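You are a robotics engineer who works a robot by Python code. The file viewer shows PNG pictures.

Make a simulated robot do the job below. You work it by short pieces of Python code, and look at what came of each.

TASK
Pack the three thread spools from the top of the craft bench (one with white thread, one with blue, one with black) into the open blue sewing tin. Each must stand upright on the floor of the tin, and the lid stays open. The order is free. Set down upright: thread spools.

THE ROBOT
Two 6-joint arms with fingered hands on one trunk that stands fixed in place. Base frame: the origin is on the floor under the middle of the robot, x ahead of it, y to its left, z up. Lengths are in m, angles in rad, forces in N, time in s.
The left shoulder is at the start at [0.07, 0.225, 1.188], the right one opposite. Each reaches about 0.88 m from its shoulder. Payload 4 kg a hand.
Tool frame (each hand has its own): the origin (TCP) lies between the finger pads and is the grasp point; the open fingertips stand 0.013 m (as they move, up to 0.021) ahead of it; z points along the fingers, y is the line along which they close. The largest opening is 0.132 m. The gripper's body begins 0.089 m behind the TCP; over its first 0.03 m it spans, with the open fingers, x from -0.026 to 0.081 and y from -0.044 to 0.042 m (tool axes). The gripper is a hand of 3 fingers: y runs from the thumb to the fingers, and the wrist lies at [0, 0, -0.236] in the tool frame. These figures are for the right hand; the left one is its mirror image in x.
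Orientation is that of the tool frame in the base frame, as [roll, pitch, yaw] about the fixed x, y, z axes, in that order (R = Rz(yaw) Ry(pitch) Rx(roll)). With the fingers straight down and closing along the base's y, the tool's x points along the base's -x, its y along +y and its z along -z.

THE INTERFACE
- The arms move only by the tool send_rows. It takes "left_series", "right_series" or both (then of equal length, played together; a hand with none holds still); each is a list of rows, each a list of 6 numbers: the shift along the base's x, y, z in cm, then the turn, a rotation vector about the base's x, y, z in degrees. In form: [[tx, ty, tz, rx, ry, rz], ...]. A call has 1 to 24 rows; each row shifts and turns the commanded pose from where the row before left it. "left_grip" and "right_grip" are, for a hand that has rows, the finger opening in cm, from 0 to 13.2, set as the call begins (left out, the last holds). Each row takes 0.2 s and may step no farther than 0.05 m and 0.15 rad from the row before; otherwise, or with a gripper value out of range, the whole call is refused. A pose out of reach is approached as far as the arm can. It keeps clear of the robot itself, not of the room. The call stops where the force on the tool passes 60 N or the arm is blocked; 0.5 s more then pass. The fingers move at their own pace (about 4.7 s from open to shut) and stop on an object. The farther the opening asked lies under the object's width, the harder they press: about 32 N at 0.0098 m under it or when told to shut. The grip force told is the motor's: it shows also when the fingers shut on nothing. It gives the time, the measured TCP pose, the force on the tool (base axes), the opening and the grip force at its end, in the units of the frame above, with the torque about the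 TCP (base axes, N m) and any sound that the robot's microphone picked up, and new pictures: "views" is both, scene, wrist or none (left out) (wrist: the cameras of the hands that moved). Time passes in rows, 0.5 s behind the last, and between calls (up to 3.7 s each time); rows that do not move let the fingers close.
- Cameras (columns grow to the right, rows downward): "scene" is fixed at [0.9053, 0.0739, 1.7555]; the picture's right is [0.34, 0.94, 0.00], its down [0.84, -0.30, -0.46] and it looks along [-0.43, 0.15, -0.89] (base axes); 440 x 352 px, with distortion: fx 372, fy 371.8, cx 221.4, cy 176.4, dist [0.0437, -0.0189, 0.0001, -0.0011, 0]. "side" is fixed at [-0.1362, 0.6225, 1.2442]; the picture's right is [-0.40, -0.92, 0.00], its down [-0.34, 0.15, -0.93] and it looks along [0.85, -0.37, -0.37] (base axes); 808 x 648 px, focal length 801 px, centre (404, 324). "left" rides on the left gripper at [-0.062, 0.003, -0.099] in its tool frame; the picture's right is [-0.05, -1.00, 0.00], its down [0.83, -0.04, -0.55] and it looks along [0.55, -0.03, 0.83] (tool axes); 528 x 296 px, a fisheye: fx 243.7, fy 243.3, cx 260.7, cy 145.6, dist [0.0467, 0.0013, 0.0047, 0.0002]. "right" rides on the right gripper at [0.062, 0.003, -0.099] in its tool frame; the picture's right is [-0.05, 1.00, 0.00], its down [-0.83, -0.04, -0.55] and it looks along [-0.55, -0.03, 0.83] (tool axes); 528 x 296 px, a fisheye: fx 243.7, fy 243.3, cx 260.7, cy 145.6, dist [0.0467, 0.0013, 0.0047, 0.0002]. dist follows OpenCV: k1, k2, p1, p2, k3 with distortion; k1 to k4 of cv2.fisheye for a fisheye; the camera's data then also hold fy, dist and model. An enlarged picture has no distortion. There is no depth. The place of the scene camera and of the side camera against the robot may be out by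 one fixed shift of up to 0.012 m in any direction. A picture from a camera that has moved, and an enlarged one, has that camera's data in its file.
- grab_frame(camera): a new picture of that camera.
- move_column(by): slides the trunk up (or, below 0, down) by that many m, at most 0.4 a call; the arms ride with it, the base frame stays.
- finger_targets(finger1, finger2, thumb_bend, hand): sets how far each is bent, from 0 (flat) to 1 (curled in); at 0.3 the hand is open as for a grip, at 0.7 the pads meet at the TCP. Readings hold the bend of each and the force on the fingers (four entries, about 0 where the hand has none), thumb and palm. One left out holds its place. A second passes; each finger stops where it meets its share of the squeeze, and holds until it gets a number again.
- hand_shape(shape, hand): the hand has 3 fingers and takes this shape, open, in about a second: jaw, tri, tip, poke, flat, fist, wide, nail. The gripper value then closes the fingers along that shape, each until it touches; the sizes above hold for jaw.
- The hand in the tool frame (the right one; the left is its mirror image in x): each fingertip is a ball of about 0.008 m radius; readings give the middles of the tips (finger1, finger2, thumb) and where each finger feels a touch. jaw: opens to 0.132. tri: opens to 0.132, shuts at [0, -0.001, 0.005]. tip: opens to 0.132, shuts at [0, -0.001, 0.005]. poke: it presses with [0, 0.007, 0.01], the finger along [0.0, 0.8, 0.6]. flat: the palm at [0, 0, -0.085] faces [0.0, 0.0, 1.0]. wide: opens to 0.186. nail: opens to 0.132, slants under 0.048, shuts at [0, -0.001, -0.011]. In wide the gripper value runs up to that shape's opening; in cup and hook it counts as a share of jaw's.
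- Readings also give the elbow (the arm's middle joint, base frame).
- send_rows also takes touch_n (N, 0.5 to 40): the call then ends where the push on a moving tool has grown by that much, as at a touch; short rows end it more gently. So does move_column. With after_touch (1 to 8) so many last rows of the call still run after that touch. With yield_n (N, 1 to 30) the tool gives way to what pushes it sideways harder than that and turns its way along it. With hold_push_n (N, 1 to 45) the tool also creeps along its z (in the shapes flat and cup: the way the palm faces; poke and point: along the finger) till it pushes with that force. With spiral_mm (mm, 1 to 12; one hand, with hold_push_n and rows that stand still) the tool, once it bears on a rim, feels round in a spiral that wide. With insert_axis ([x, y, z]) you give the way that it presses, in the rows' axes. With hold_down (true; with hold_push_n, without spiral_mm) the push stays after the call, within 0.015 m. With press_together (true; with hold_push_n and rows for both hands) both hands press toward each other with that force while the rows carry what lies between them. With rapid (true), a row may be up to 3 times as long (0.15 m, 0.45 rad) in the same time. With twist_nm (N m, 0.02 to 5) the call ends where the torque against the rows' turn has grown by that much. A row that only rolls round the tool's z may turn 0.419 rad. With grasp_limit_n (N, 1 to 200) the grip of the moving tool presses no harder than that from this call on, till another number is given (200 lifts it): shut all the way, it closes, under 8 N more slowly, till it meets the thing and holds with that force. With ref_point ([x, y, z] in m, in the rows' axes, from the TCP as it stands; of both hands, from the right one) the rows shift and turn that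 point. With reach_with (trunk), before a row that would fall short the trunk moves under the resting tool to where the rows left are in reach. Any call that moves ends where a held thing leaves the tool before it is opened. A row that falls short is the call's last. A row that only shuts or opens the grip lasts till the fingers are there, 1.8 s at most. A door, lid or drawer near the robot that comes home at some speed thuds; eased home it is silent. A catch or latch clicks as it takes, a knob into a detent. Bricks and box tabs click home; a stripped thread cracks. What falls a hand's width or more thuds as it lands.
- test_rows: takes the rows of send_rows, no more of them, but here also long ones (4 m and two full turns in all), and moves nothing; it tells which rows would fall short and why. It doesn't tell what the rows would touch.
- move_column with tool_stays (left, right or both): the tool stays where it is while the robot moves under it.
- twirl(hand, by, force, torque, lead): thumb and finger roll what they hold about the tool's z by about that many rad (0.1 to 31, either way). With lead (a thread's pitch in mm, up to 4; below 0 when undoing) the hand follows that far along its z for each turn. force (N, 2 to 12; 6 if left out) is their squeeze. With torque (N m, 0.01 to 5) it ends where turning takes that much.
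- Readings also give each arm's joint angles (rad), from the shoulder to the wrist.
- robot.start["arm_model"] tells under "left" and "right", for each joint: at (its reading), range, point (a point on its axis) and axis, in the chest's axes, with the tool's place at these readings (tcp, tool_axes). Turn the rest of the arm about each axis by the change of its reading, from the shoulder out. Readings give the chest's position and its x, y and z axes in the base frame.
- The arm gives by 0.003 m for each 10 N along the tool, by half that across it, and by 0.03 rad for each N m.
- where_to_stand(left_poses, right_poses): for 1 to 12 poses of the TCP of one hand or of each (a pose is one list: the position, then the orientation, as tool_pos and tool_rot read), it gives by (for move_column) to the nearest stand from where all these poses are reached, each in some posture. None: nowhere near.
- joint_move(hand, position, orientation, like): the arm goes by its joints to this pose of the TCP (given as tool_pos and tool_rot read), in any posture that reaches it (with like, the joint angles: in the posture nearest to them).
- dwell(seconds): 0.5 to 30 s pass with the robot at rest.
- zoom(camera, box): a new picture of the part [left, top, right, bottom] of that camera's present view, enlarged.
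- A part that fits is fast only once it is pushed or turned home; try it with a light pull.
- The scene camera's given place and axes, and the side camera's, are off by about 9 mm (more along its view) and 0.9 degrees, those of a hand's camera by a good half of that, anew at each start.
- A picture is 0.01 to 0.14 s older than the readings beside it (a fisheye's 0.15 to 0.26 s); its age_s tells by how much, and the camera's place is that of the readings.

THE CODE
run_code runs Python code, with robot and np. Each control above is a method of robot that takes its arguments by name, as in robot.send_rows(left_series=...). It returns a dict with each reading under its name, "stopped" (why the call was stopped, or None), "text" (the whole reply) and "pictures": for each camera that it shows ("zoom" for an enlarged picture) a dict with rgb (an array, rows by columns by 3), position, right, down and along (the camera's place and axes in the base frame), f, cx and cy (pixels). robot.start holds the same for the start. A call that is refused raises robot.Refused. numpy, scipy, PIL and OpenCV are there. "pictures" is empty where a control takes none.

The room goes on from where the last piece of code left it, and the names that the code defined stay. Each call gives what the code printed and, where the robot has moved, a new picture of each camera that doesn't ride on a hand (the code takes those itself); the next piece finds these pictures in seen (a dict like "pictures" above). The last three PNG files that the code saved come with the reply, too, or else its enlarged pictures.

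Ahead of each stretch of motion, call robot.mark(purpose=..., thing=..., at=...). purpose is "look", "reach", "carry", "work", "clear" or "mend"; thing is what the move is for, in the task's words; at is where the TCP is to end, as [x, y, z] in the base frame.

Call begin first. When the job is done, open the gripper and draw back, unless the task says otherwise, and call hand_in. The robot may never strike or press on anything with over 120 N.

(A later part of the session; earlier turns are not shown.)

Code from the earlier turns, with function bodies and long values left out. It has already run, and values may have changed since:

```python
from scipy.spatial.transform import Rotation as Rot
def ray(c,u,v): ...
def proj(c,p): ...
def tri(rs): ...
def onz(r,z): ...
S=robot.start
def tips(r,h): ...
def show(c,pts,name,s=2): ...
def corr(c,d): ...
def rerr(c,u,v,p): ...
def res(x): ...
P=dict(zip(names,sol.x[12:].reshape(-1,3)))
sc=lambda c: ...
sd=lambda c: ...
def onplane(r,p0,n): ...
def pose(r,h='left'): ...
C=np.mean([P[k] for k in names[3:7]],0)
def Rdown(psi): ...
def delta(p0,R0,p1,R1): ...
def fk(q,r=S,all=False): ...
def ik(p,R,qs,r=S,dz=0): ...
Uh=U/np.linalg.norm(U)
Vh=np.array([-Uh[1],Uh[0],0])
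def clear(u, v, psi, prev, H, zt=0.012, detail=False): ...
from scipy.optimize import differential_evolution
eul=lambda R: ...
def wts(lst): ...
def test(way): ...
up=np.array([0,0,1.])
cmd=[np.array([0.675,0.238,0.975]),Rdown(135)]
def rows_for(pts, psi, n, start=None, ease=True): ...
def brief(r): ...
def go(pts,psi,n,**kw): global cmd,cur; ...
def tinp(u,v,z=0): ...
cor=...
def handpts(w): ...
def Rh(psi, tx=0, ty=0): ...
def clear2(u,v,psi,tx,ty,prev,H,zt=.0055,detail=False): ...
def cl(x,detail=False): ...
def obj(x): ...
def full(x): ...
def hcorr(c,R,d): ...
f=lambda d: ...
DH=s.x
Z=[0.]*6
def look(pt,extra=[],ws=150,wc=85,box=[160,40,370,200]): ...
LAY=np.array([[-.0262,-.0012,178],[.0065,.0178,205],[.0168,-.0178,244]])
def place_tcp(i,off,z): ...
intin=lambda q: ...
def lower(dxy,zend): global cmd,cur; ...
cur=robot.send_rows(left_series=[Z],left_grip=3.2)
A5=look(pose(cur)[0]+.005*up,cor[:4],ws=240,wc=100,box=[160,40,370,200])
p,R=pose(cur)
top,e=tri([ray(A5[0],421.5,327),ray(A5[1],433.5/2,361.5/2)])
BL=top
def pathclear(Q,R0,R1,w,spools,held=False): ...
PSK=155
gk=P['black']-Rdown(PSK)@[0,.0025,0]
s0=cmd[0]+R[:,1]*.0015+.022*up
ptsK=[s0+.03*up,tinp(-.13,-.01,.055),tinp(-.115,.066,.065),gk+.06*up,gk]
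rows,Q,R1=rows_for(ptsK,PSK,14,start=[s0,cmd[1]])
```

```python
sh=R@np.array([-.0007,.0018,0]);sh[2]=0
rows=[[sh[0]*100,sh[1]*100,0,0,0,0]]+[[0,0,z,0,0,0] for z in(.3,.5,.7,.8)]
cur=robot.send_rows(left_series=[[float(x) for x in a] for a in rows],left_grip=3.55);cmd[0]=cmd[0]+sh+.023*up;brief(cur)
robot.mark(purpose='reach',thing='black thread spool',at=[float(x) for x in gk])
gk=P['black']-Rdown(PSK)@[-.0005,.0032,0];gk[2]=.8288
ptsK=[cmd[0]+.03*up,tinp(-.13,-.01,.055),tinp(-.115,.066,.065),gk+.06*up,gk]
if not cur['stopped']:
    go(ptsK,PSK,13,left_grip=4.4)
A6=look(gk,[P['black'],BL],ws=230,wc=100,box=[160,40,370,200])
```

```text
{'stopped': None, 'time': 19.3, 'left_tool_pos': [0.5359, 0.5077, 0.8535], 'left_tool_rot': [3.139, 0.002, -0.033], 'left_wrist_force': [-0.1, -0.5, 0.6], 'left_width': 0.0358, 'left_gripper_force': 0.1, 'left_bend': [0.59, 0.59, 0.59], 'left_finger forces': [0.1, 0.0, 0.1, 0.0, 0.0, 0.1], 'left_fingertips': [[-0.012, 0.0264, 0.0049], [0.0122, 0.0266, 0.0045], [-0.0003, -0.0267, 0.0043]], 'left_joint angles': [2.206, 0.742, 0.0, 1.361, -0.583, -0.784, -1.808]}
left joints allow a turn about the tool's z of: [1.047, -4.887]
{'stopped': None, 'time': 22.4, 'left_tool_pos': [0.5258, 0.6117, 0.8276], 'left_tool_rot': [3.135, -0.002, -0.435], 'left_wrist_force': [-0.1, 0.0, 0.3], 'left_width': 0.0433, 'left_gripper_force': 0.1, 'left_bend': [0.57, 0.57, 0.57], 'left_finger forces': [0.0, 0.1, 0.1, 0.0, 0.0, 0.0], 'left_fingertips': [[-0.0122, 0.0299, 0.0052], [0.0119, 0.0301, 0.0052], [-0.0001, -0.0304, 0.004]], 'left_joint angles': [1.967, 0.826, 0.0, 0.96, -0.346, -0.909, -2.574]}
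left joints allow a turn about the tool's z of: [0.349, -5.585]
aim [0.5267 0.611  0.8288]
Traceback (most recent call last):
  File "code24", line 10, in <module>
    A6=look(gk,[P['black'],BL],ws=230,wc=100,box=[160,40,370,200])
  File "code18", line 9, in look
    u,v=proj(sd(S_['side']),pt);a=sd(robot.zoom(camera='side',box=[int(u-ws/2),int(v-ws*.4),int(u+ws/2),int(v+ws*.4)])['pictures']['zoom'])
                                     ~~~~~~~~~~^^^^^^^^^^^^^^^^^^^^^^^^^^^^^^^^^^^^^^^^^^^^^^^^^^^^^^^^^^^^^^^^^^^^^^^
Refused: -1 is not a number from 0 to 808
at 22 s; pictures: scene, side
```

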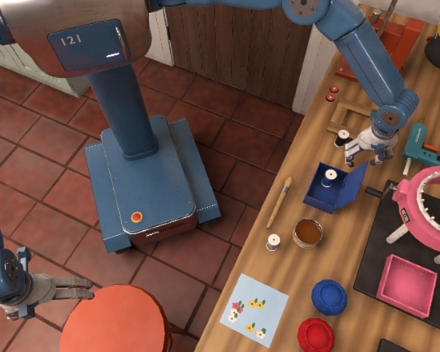

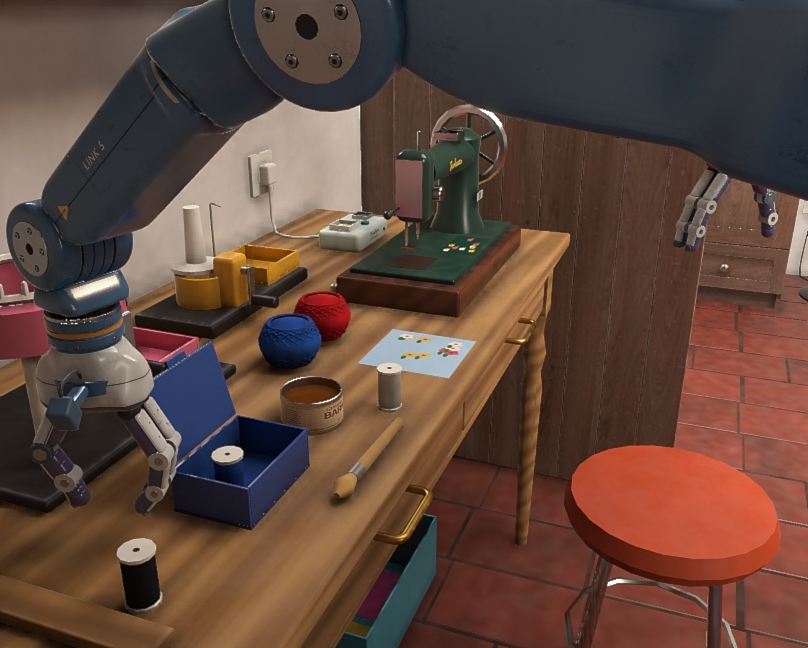

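```python
k1=sd(robot.zoom(camera='side',box=[20,455,260,647])['pictures']['zoom'])
k2=sc(robot.zoom(camera='scene',box=[305,100,405,180])['pictures']['zoom'])
k3=hcorr(robot.grab_frame(camera='left')['pictures']['left'],pose(cur)[1],DH)
show(k1,[P['black'],BL]+cor[:4],'a.png',1);show(k2,[P['black'],BL]+cor[:4],'b.png',2);show(k3,[P['black'],BL],'c.png',2)
print(cur['text'])
```

```text
time: 22.4
left_tool_pos: [0.5258, 0.6117, 0.8276]
left_tool_rot: [3.135, -0.002, -0.435]
left_wrist_force: [-0.1, 0.0, 0.3]
left_wrist_torque: [0.0, 0.05, -0.01]
left_width: 0.0433
left_gripper_force: 0.1
left_shape: jaw
left_bend: [0.57, 0.57, 0.57]
left_finger forces: [0.0, 0.1, 0.1, 0.0, 0.0, 0.0]
left_fingertips: [[-0.0122, 0.0299, 0.0052], [0.0119, 0.0301, 0.0052], [-0.0001, -0.0304, 0.004]]
left_joint angles: [1.967, 0.826, 0.0, 0.96, -0.346, -0.909, -2.574]
left_elbow: [0.283, 0.4638, 1.2463]
right_tool_pos: [0.6588, -0.2255, 0.94]
right_tool_rot: [3.141, -0.004, -3.141]
right_wrist_force: [0.4, -0.1, -0.1]
right_wrist_torque: [0.01, 0.01, 0.03]
right_width: 0.1319
right_gripper_force: 0.0
right_shape: jaw
right_bend: [0.3, 0.3, 0.3]
right_finger forces: [0.0, 0.1, 0.1, 0.0, 0.0, 0.0]
right_fingertips: [[0.0122, 0.0738, 0.0047], [-0.0116, 0.0741, 0.0049], [0.0006, -0.0748, 0.0048]]
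right_joint angles: [2.15, 0.0, 0.0, 1.168, 0.0, -0.967, -1.571]
right_elbow: [0.3562, -0.2256, 1.3388]
left joints allow a turn about the tool's z of: [0.349, -5.585]
trunk travel left (down, up): [-0.721, 0.119]
chest position: [0.0233, -0.0, 1.1878]
chest axes: [[0.9998, 0.0, -0.0191], [0.0, 1.0, 0.0], [0.0191, 0.0, 0.9998]]
at 22 s; pictures: a.png, b.png, c.png
```

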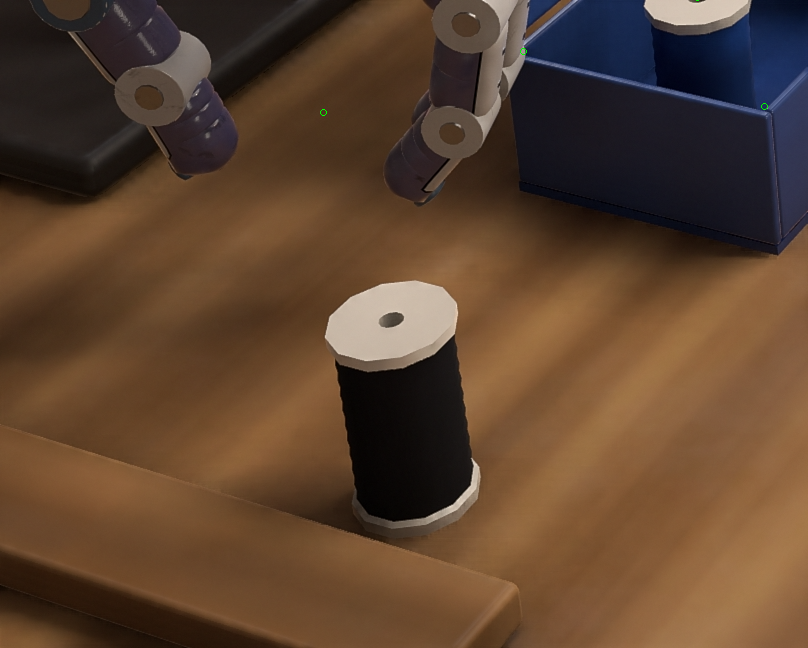

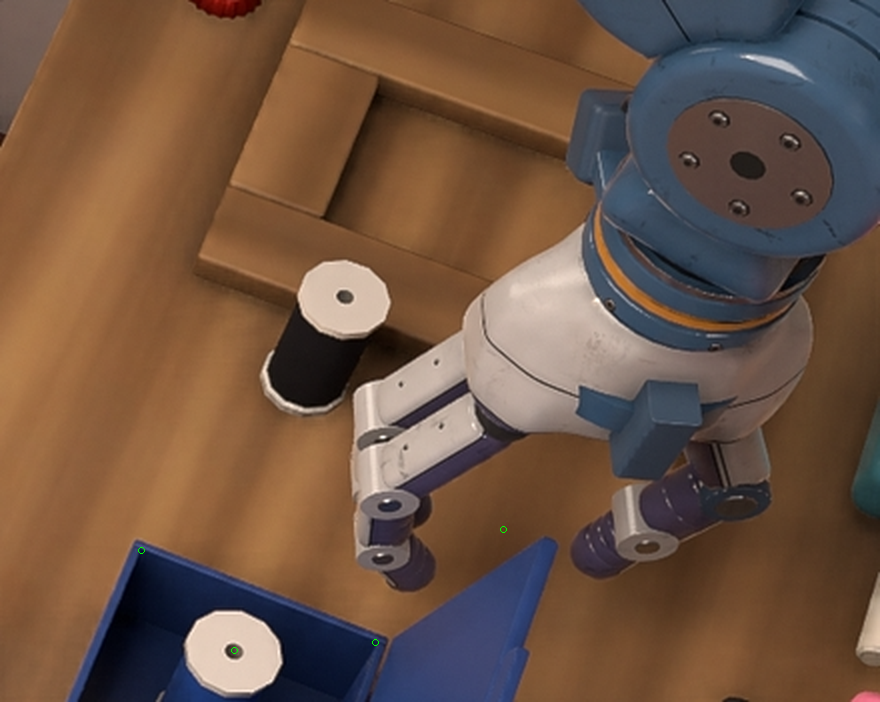

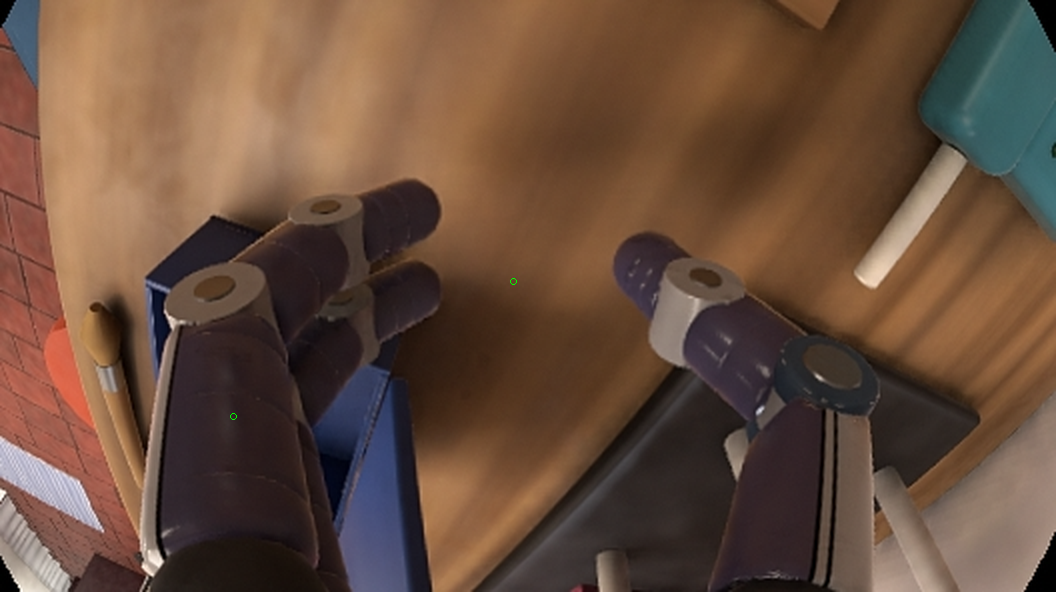

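```python
K2,e=tri([ray(k1,391,319.5),ray(k2,345/2,297/2)]);print(K2,e,intin(K2),np.linalg.norm(K2-P['black']))
PSK=180
gk=K2-Rdown(PSK)@[-.0007,.0035,0];gk[2]=.8290
ptsK=[cmd[0]+.04*up-.02*Uh,gk+.055*up,gk+.06*up,gk]
rows,Q,R1=rows_for(ptsK,PSK,11)
pathclear(Q,cmd[1],R1,.044,[BL,K2])
print(robot.test_rows(left_series=rows)['text'])
```

```text
[0.4275 0.6028 0.833 ] [np.float64(0.00010811006134272407), np.float64(0.00010811006134265226)] [-0.1741 -0.0093  0.0067] 0.09755352135556715
[-0.11   0.066  0.002] lid 0.012 box 0.017 [0.035 0.046]
[-0.113  0.066  0.008] lid 0.018 box 0.023 [0.038 0.046]
[-0.118  0.063  0.016] lid 0.025 box 0.031 [0.044 0.044]
[-0.127  0.056  0.026] lid 0.036 box 0.041 [0.052 0.039]
[-0.137  0.046  0.035] lid 0.049 box 0.052 [0.062 0.031]
[-0.148  0.033  0.043] lid 0.065 box 0.065 [0.073 0.027]
[-0.159  0.018  0.048] lid 0.082 box 0.076 [0.085 0.028]
[-0.17   0.003  0.047] lid 0.097 box 0.084 [0.094 0.028]
[-0.175 -0.005  0.034] lid 0.098 box 0.080 [0.092 0.017]
[-0.176 -0.006  0.02 ] lid 0.094 box 0.072 [0.088 0.008]
[-0.176 -0.006  0.009] lid 0.091 box 0.068 [0.085 0.006]
[-0.176 -0.006  0.003] lid 0.089 box 0.066 [0.083 0.006]
every row is in reach
left fingertips at the last pose, as now bent (base frame): [[0.416, 0.577, 0.823], [0.44, 0.577, 0.823], [0.428, 0.638, 0.824]]
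at 22 s; pictures: scene, side
```

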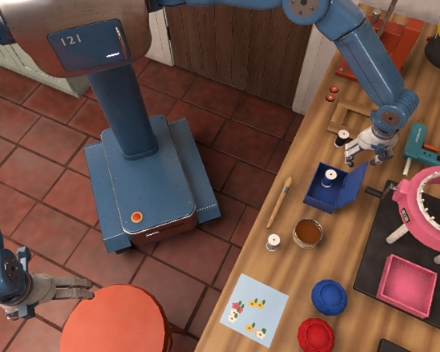

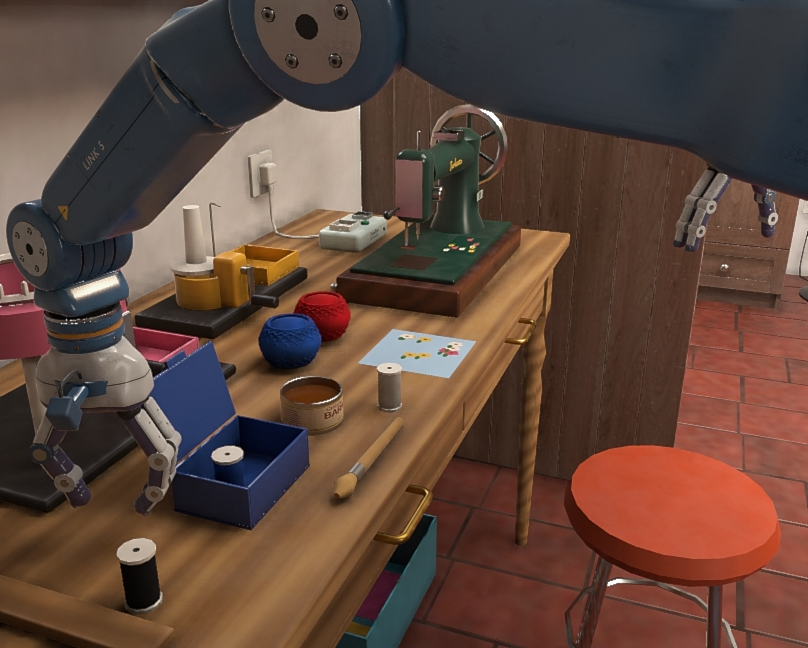

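```python
def look(pt,extra=[],ws=150,wc=85,box=[160,40,370,200]):
    S_=S['pictures']
    def bx(u,v,w,W,Hh):
        l=int(np.clip(u-w/2,0,W-w));t=int(np.clip(v-w*.4,0,Hh-w*.8));return [l,t,l+w,t+int(w*.8)]
    a=sd(robot.zoom(camera='side',box=bx(*proj(sd(S_['side']),pt),ws,808,648))['pictures']['zoom'])
    b=sc(robot.zoom(camera='scene',box=bx(*proj(sc(S_['scene']),pt),wc,440,352))['pictures']['zoom'])
    c=hcorr(robot.zoom(camera='left',box=box)['pictures']['zoom'],pose(cur)[1],DH)
    pts=tips(cur,'left')+list(extra)
    show(a,pts,'a.png',1);show(b,pts,'b.png',2);show(c,pts,'c.png',2)
    return a,b,c
robot.mark(purpose='reach',thing='black thread spool',at=[float(x) for x in gk])
go(ptsK,PSK,11)
A6=look(gk,[K2,BL],ws=230,wc=100)
```

```text
{'stopped': None, 'time': 25.6, 'left_tool_pos': [0.4272, 0.6057, 0.8284], 'left_tool_rot': [3.137, 0.01, 0.002], 'left_wrist_force': [-0.3, -0.1, 0.3], 'left_width': 0.0433, 'left_gripper_force': 0.0, 'left_bend': [0.57, 0.57, 0.57], 'left_finger forces': [0.1, 0.1, 0.0, 0.0, 0.1, 0.0], 'left_fingertips': [[-0.0122, 0.0299, 0.0052], [0.0119, 0.0301, 0.0052], [-0.0001, -0.0304, 0.004]], 'left_joint angles': [2.492, 1.281, 0.0, 1.422, -1.173, -0.963, -1.745]}
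left joints allow a turn about the tool's z of: [1.047, -4.712]
aim [0.4282 0.6063 0.829 ]
at 26 s; pictures: scene, side, a.png, b.png, c.png
```

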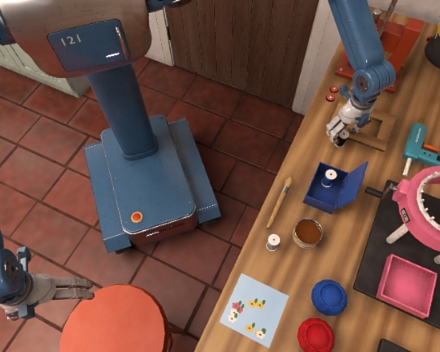

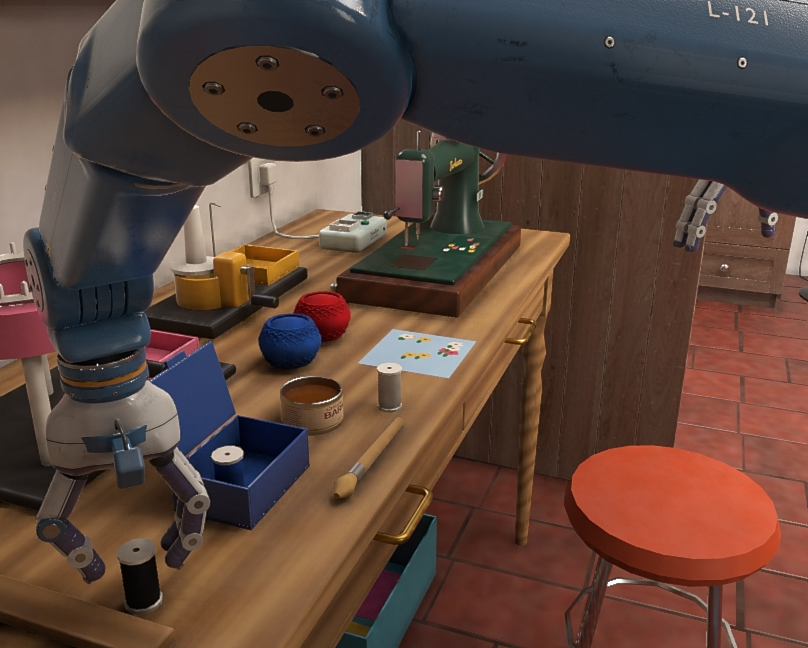

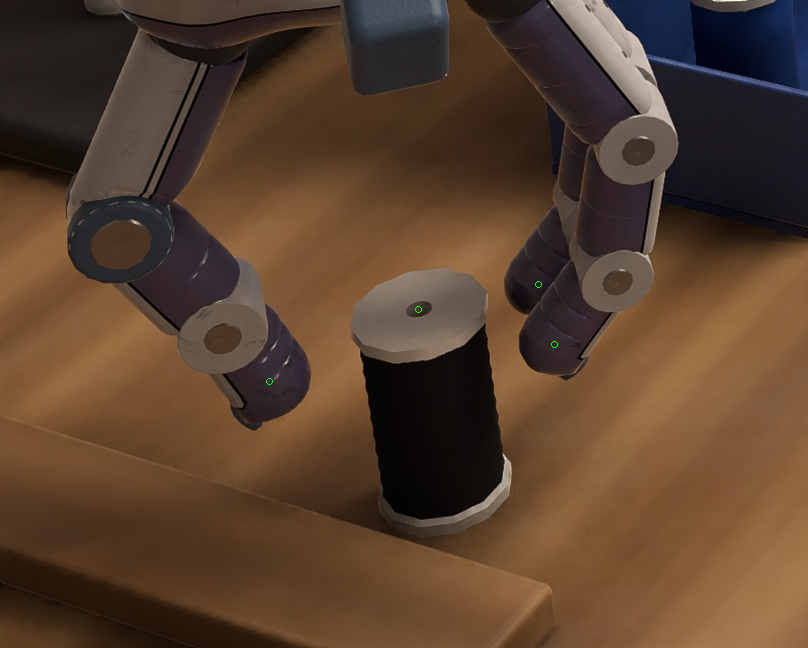

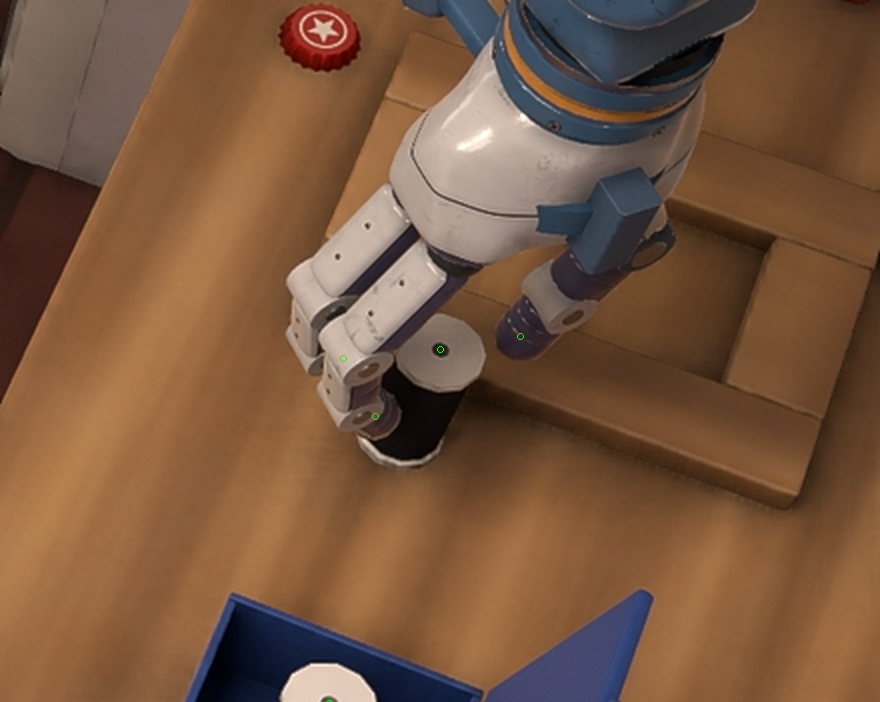

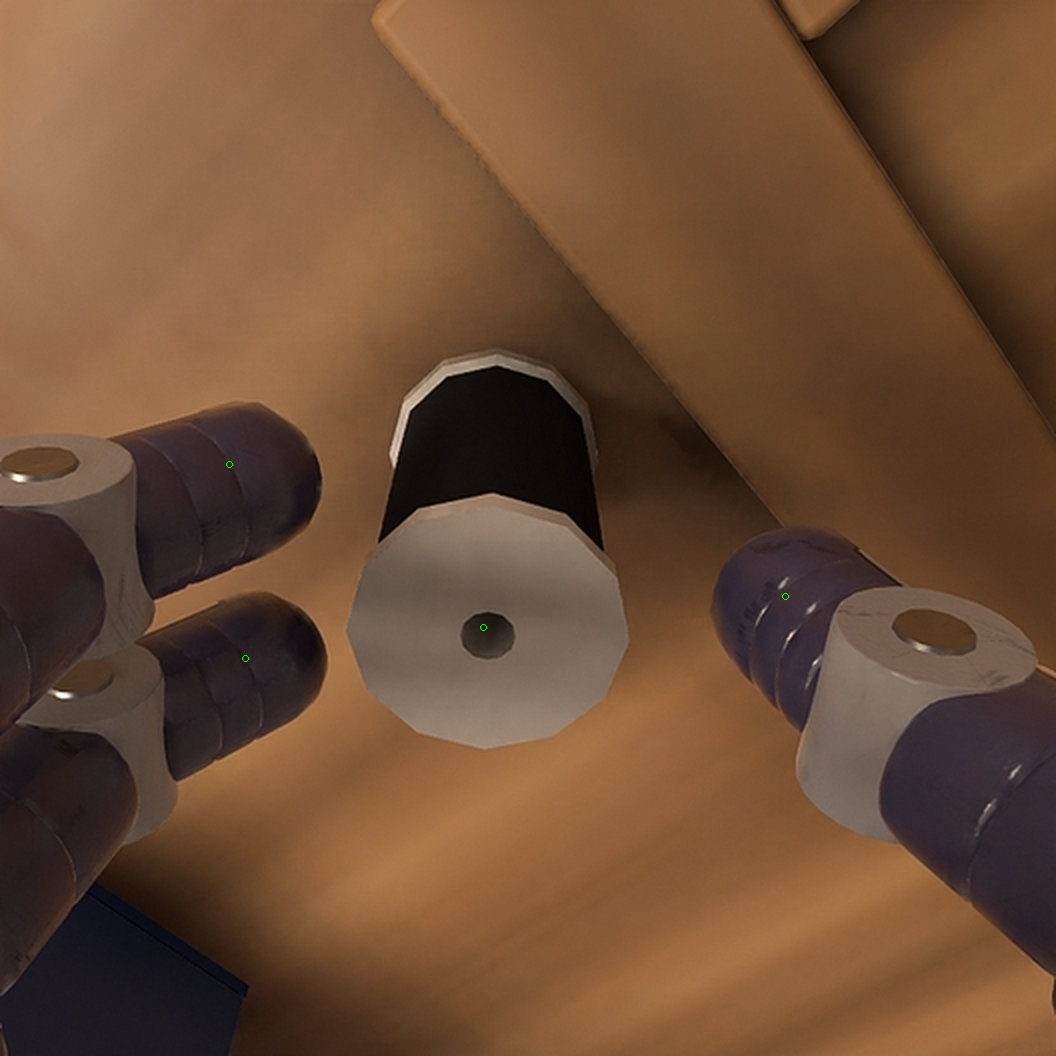

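```python
p,R=pose(cur)
d=R@np.array([.0006,.001,0]);d[2]=0
cur=robot.send_rows(left_series=[[float(x) for x in d*100]+[0,0,0]]+[Z]*5,left_grip=0,grasp_limit_n=10);cmd[0]=cmd[0]+d
brief(cur)
A7=look(gk,[K2,BL],ws=230,wc=100)
# refine the two remaining places with the blue spool's true place
def handpts(w):
    e=(w-.046)/2
    f=[(.030,-.089,.0095),(.0545+.5*e,-.048,.0088),(.0468+.8*e,-.0148,.008),(.031+e,.0053,.0078)]
    t=[(-.030,-.089,.011),(-.0525-.45*e,-.048,.0102),(-.0373-.85*e,-.018,.0092),(-.0318-e,.004,.009)]
    out=[]
    for ch,xs in((f,(-.012,.012)),(t,(0,))):
        ch=np.array(ch)
        for x in xs:
            for a,b in zip(ch[:-1],ch[1:]):
                for s in np.linspace(0,1,7): out.append([x,*(a+(b-a)*s)])
            for j in (1,2):
                for dx in(-.005,.005): out.append([x+dx,*ch[j]])
            out.append([x,ch[3][0]+np.sign(ch[3][0])*.004,ch[3][1]+.0055,.0035])
    for y in(-.018,0,.018): out.append([0,y,-.112,.029])
    for x in(.035,-.04,-.055,-.066): out.append([x,0,-.104,.017])
    return np.array(out)
H=handpts(.033);b_=tuple(intin(BL)[:2])
def cl2(x,detail=False): return [clear2(*x[:3],0,0,[b_],H,.006,detail),clear2(*x[3:],0,0,[b_,tuple(x[:2])],H,.006,detail)]
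for bnd in([(-.005,.03),(.005,.022),(170,235),(.005,.03),(-.022,-.005),(215,265)],):
    s=differential_evolution(lambda x:-(min(cl2(x))+.1*np.mean(cl2(x))),bnd,seed=0,maxiter=200,popsize=10,tol=1e-4,polish=False)
    print(s.x,cl2(s.x,True))
LAY[1:]=s.x.reshape(2,3)
```

```text
{'stopped': None, 'time': 27.3, 'left_tool_pos': [0.4277, 0.6054, 0.8281], 'left_tool_rot': [3.137, 0.012, 0.002], 'left_wrist_force': [-0.8, -0.3, -0.3], 'left_width': 0.0234, 'left_gripper_force': 10.1, 'left_bend': [0.63, 0.63, 0.63], 'left_finger forces': [4.3, 4.7, 0.0, 0.0, 9.1, 0.0], 'left_fingertips': [[-0.012, 0.0198, 0.0048], [0.0117, 0.0196, 0.0054], [-0.0002, -0.0192, 0.0036]], 'left_joint angles': [2.485, 1.274, 0.0, 1.421, -1.164, -0.958, -1.747]}
left_touch: [[-0.0075, 0.0148, 0.0051], [0.0099, 0.0137, 0.0056], [0.0001, -0.013, 0.0039]]
left joints allow a turn about the tool's z of: [1.047, -4.712]
[  0.0065   0.0178 205.6352   0.0166  -0.0178 240.3207] [{'wall': 0.0039, 'lid': 0.0058, 'sp_wall': 0.0039, 'sp0': 0.005, 'f0': 0.0039}, {'wall': 0.0039, 'lid': 0.0297, 'sp_wall': 0.0039, 'sp0': 0.01, 'f0': 0.0039, 'sp1': 0.0039, 'f1': 0.0088}]
at 27 s; pictures: scene, side, a.png, b.png, c.png
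```

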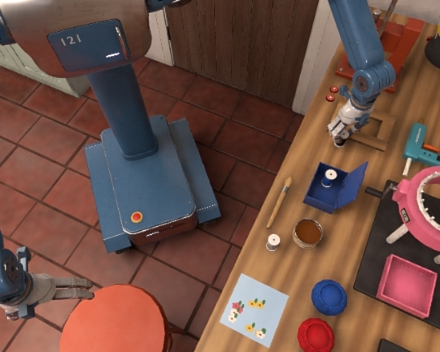

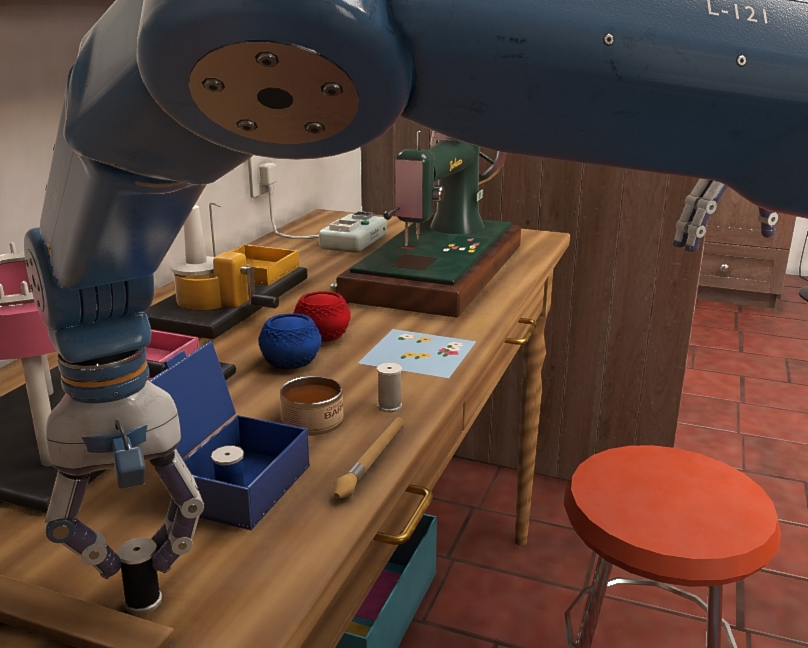

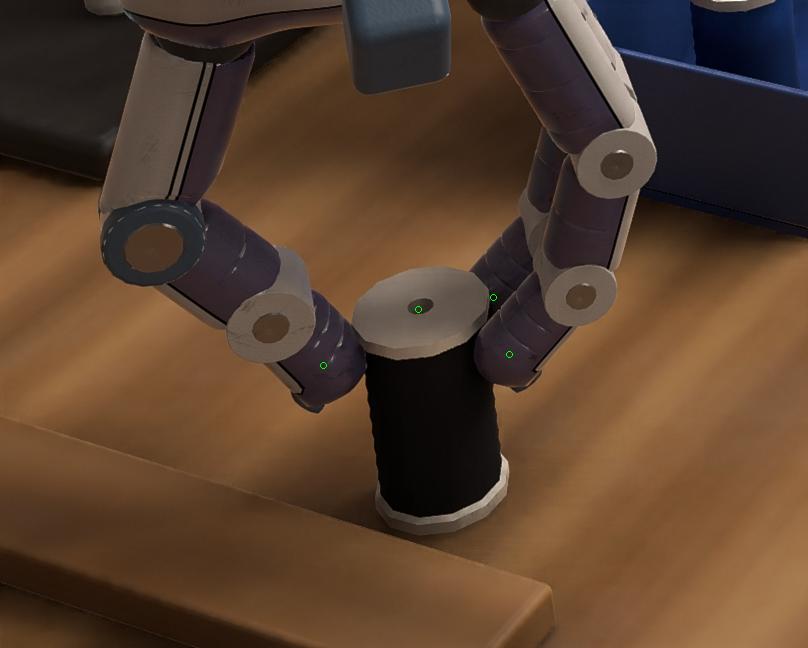

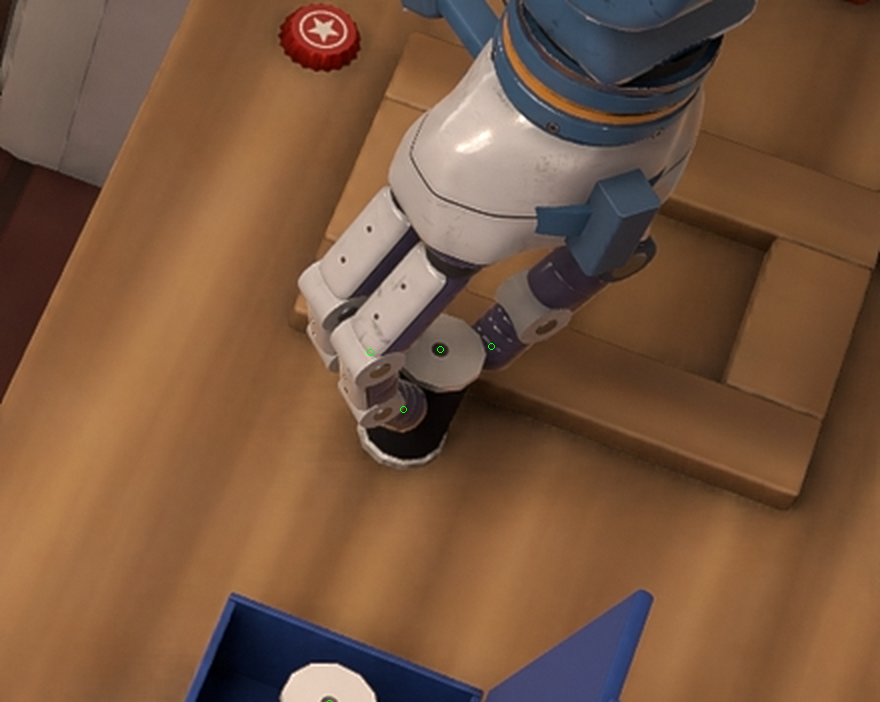

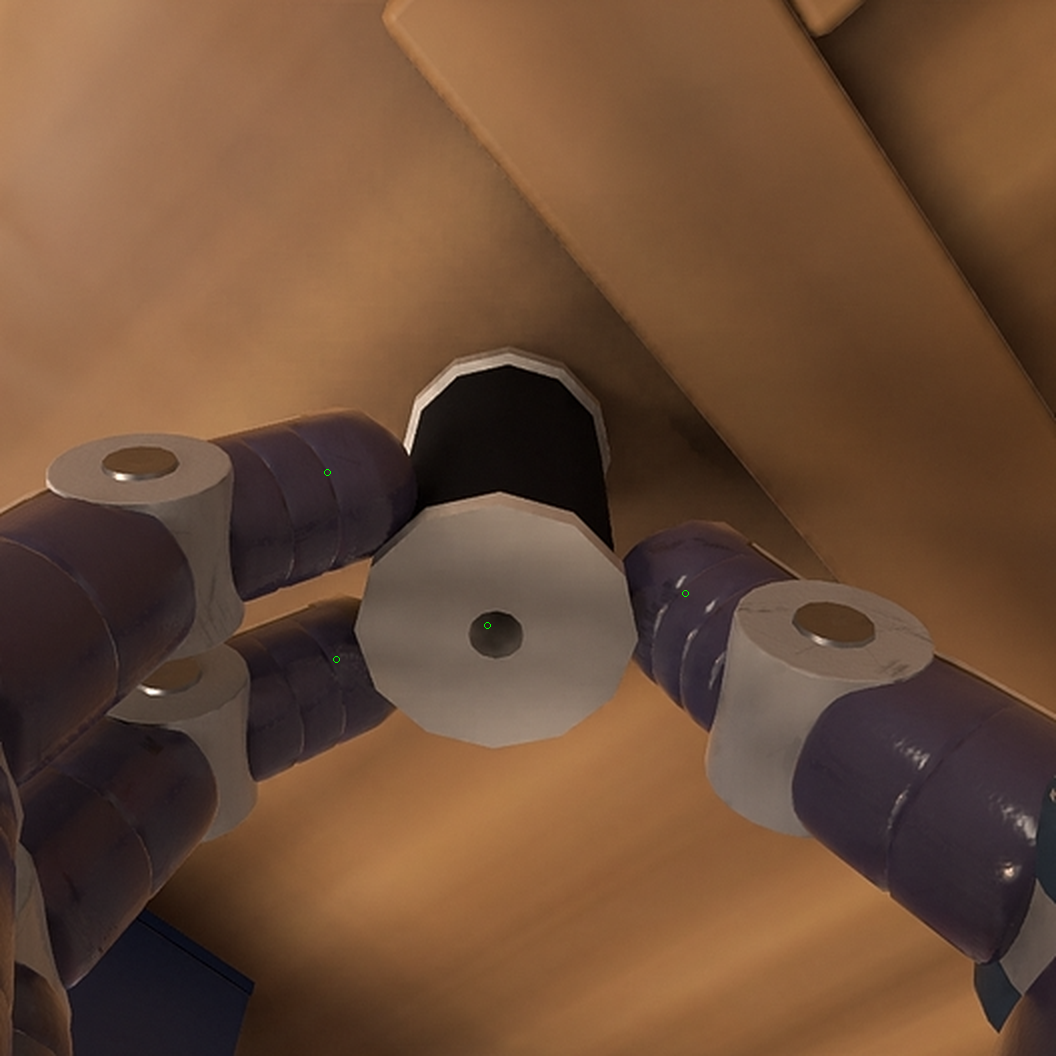

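```python
off=np.array([-.0005,.0035,0])
t=place_tcp(1,off,.892);c0=cmd[0]
pts=[c0+.07*up,c0+.12*up,t+.06*up,t]
rows,Q,R1=rows_for(pts,205,14);pathclear(Q,cmd[1],R1,.024,[BL],held=True)
robot.mark(purpose='carry',thing='black thread spool',at=[float(t[0]),float(t[1]),0.832])
go(pts,205,14)
A8=look(t-.035*up,cor[:4]+[BL],ws=240,wc=100,box=[120,0,400,230])
```

```text
[-0.175 -0.007  0.003] lid 0.089 box 0.071 [0.087]
[-0.175 -0.007  0.011] lid 0.091 box 0.073 [0.088]
[-0.175 -0.007  0.023] lid 0.095 box 0.077 [0.09]
[-0.173 -0.006  0.04 ] lid 0.096 box 0.084 [0.094]
[-0.168 -0.006  0.06 ] lid 0.095 box 0.092 [0.099]
[-0.155 -0.004  0.079] lid 0.089 box 0.085 [0.098]
[-0.135 -0.001  0.094] lid 0.077 box 0.075 [0.083]
[-0.11   0.003  0.102] lid 0.059 box 0.065 [0.068]
[-0.084  0.007  0.106] lid 0.043 box 0.059 [0.055]
[-0.059  0.01   0.105] lid 0.035 box 0.057 [0.048]
[-0.036  0.014  0.101] lid 0.031 box 0.053 [0.043]
[-0.018  0.016  0.094] lid 0.026 box 0.046 [0.036]
[-0.004  0.018  0.084] lid 0.021 box 0.036 [0.026]
[0.002 0.019 0.074] lid 0.017 box 0.026 [0.018]
[0.003 0.019 0.066] lid 0.014 box 0.018 [0.013]
{'stopped': None, 'time': 30.6, 'left_tool_pos': [0.5728, 0.4987, 0.8924], 'left_tool_rot': [3.138, 0.007, 0.439], 'left_wrist_force': [0.1, -0.2, 0.0], 'left_width': 0.0217, 'left_gripper_force': 9.7, 'left_bend': [0.63, 0.63, 0.63], 'left_finger forces': [4.2, 4.7, 0.0, 0.0, 9.0, 0.0], 'left_fingertips': [[-0.0119, 0.0191, 0.0052], [0.0115, 0.0187, 0.0041], [0.0001, -0.0202, 0.0044]], 'left_joint angles': [2.192, 0.648, 0.0, 1.236, -0.449, -0.895, -1.393]}
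left_touch: [[-0.0073, 0.0132, 0.0049], [0.0095, 0.0143, 0.0048], [-0.0003, -0.0132, 0.0045]]
left joints allow a turn about the tool's z of: [1.571, -4.363]
aim [0.5736 0.498  0.892 ]
at 31 s; pictures: scene, side, a.png, b.png, c.png
```

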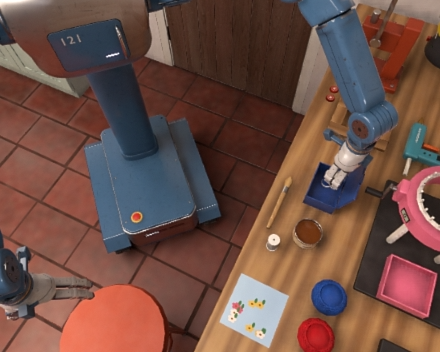

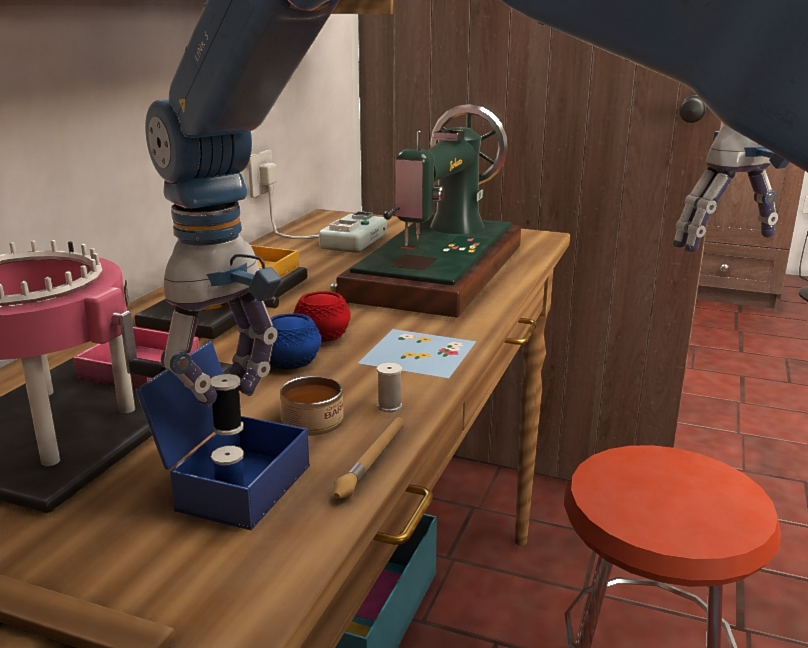

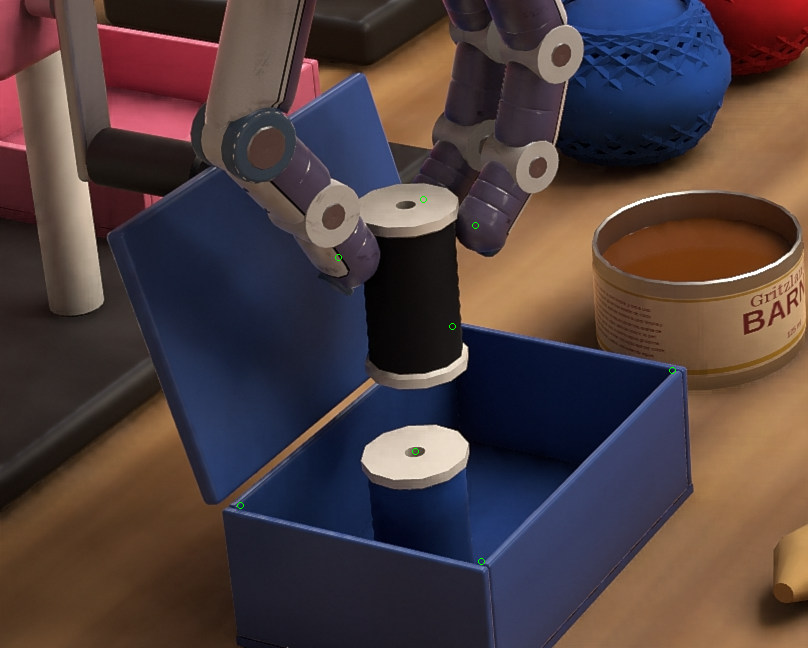

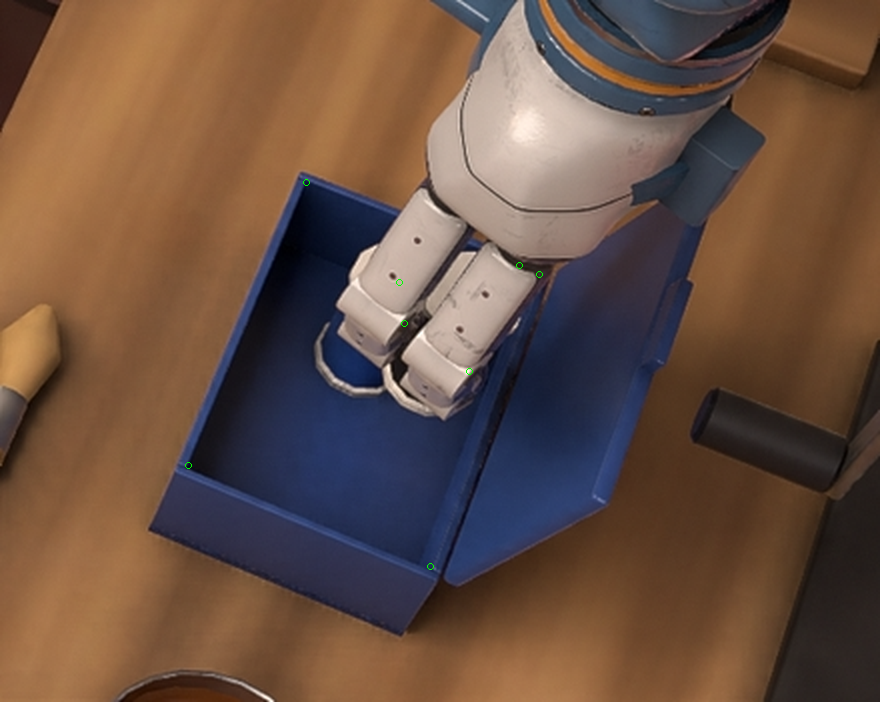

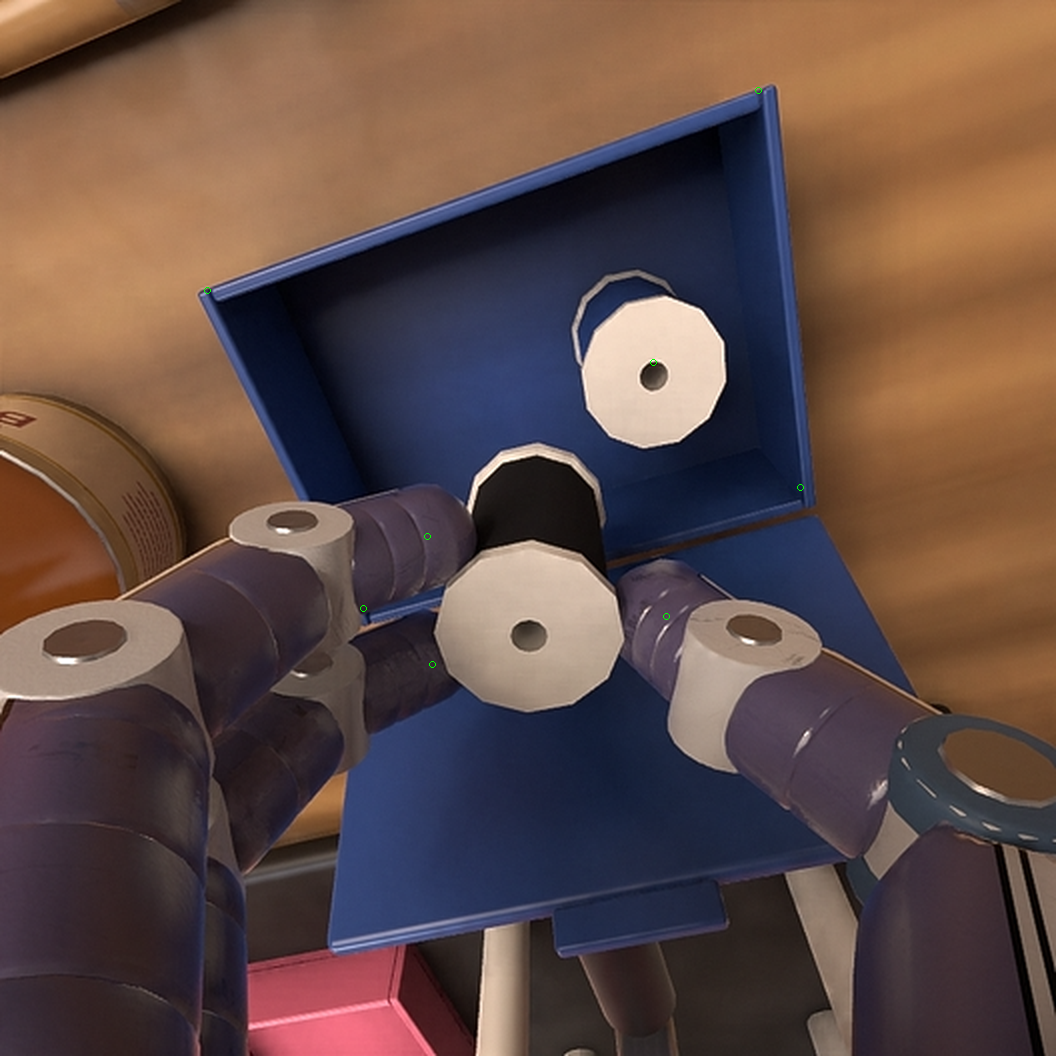

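```python
p,R=pose(cur)
zt=p[2]+.0045
print('tcp',intin(p))
print('side top',intin(onz(ray(A8[0],406,205),zt)))
print('hand top',intin(onz(ray(A8[2],529/2,635/2),zt)),'bot',intin(onz(ray(A8[2],537/2,511/2),zt-.049)))
print('hand blue',intin(onz(ray(A8[2],654/2,376/2),BL[2])),intin(BL))
for u,v in[(215,302),(762,104),(800,500),(369,613)]:print('corner',intin(onz(ray(A8[2],u/2,v/2),C[2])))
for u,v in[(406,205),(417,361)]:print('side on u=.0055',intin(onplane(ray(A8[0],u,v),tinp(.0055,0),Uh)))
```

```text
tcp [0.0023 0.0194 0.066 ]
side top [0.0038 0.0162 0.0705]
hand top [0.0046 0.0179 0.0705] bot [0.0029 0.018  0.0215]
hand blue [-0.0271  0.0015  0.01  ] [-0.0276 -0.001   0.01  ]
corner [ 0.0557 -0.0366  0.    ]
corner [-0.0564 -0.0368  0.    ]
corner [-0.0557  0.042   0.    ]
corner [0.0552 0.0407 0.    ]
side on u=.0055 [0.0055 0.0174 0.0695]
side on u=.0055 [0.0055 0.0185 0.0181]
at 31 s; pictures: none, as the robot has not moved
```

```python
lower((.002*Uh+.0008*Vh)[:2],.8305)
A9=look(pose(cur)[0]+.005*up,cor[:4]+[BL],ws=240,wc=100,box=[120,0,400,230])
```

```text
{'stopped': "stopped in row 18 (left hand): the force on the tool changed by as much as was asked; the commanded pose now lies on the row's line, as far along as the tool got", 'time': 35.0, 'left_tool_pos': [0.5734, 0.4988, 0.8311], 'left_tool_rot': [3.137, 0.003, 0.435], 'left_wrist_force': [0.3, 0.1, -0.3], 'left_width': 0.0217, 'left_gripper_force': 10.5, 'left_bend': [0.63, 0.63, 0.63], 'left_finger forces': [4.4, 4.7, 0.1, 0.0, 8.9, 0.1], 'left_fingertips': [[-0.0119, 0.0191, 0.0052], [0.0115, 0.0187, 0.0041], [0.0001, -0.0202, 0.0044]], 'left_joint angles': [2.026, 0.614, 0.0, 1.169, -0.344, -0.798, -1.461]}
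left_touch: [[-0.0083, 0.0143, 0.0055], [0.0096, 0.0147, 0.0044], [0.0004, -0.0128, 0.0039]]
left joints allow a turn about the tool's z of: [1.396, -4.363]
stopped in row 18 (left hand): the force on the tool changed by as much as was asked; the commanded pose now lies on the row's line, as far along as the tool got
at 35 s; pictures: scene, side, a.png, b.png, c.png
```

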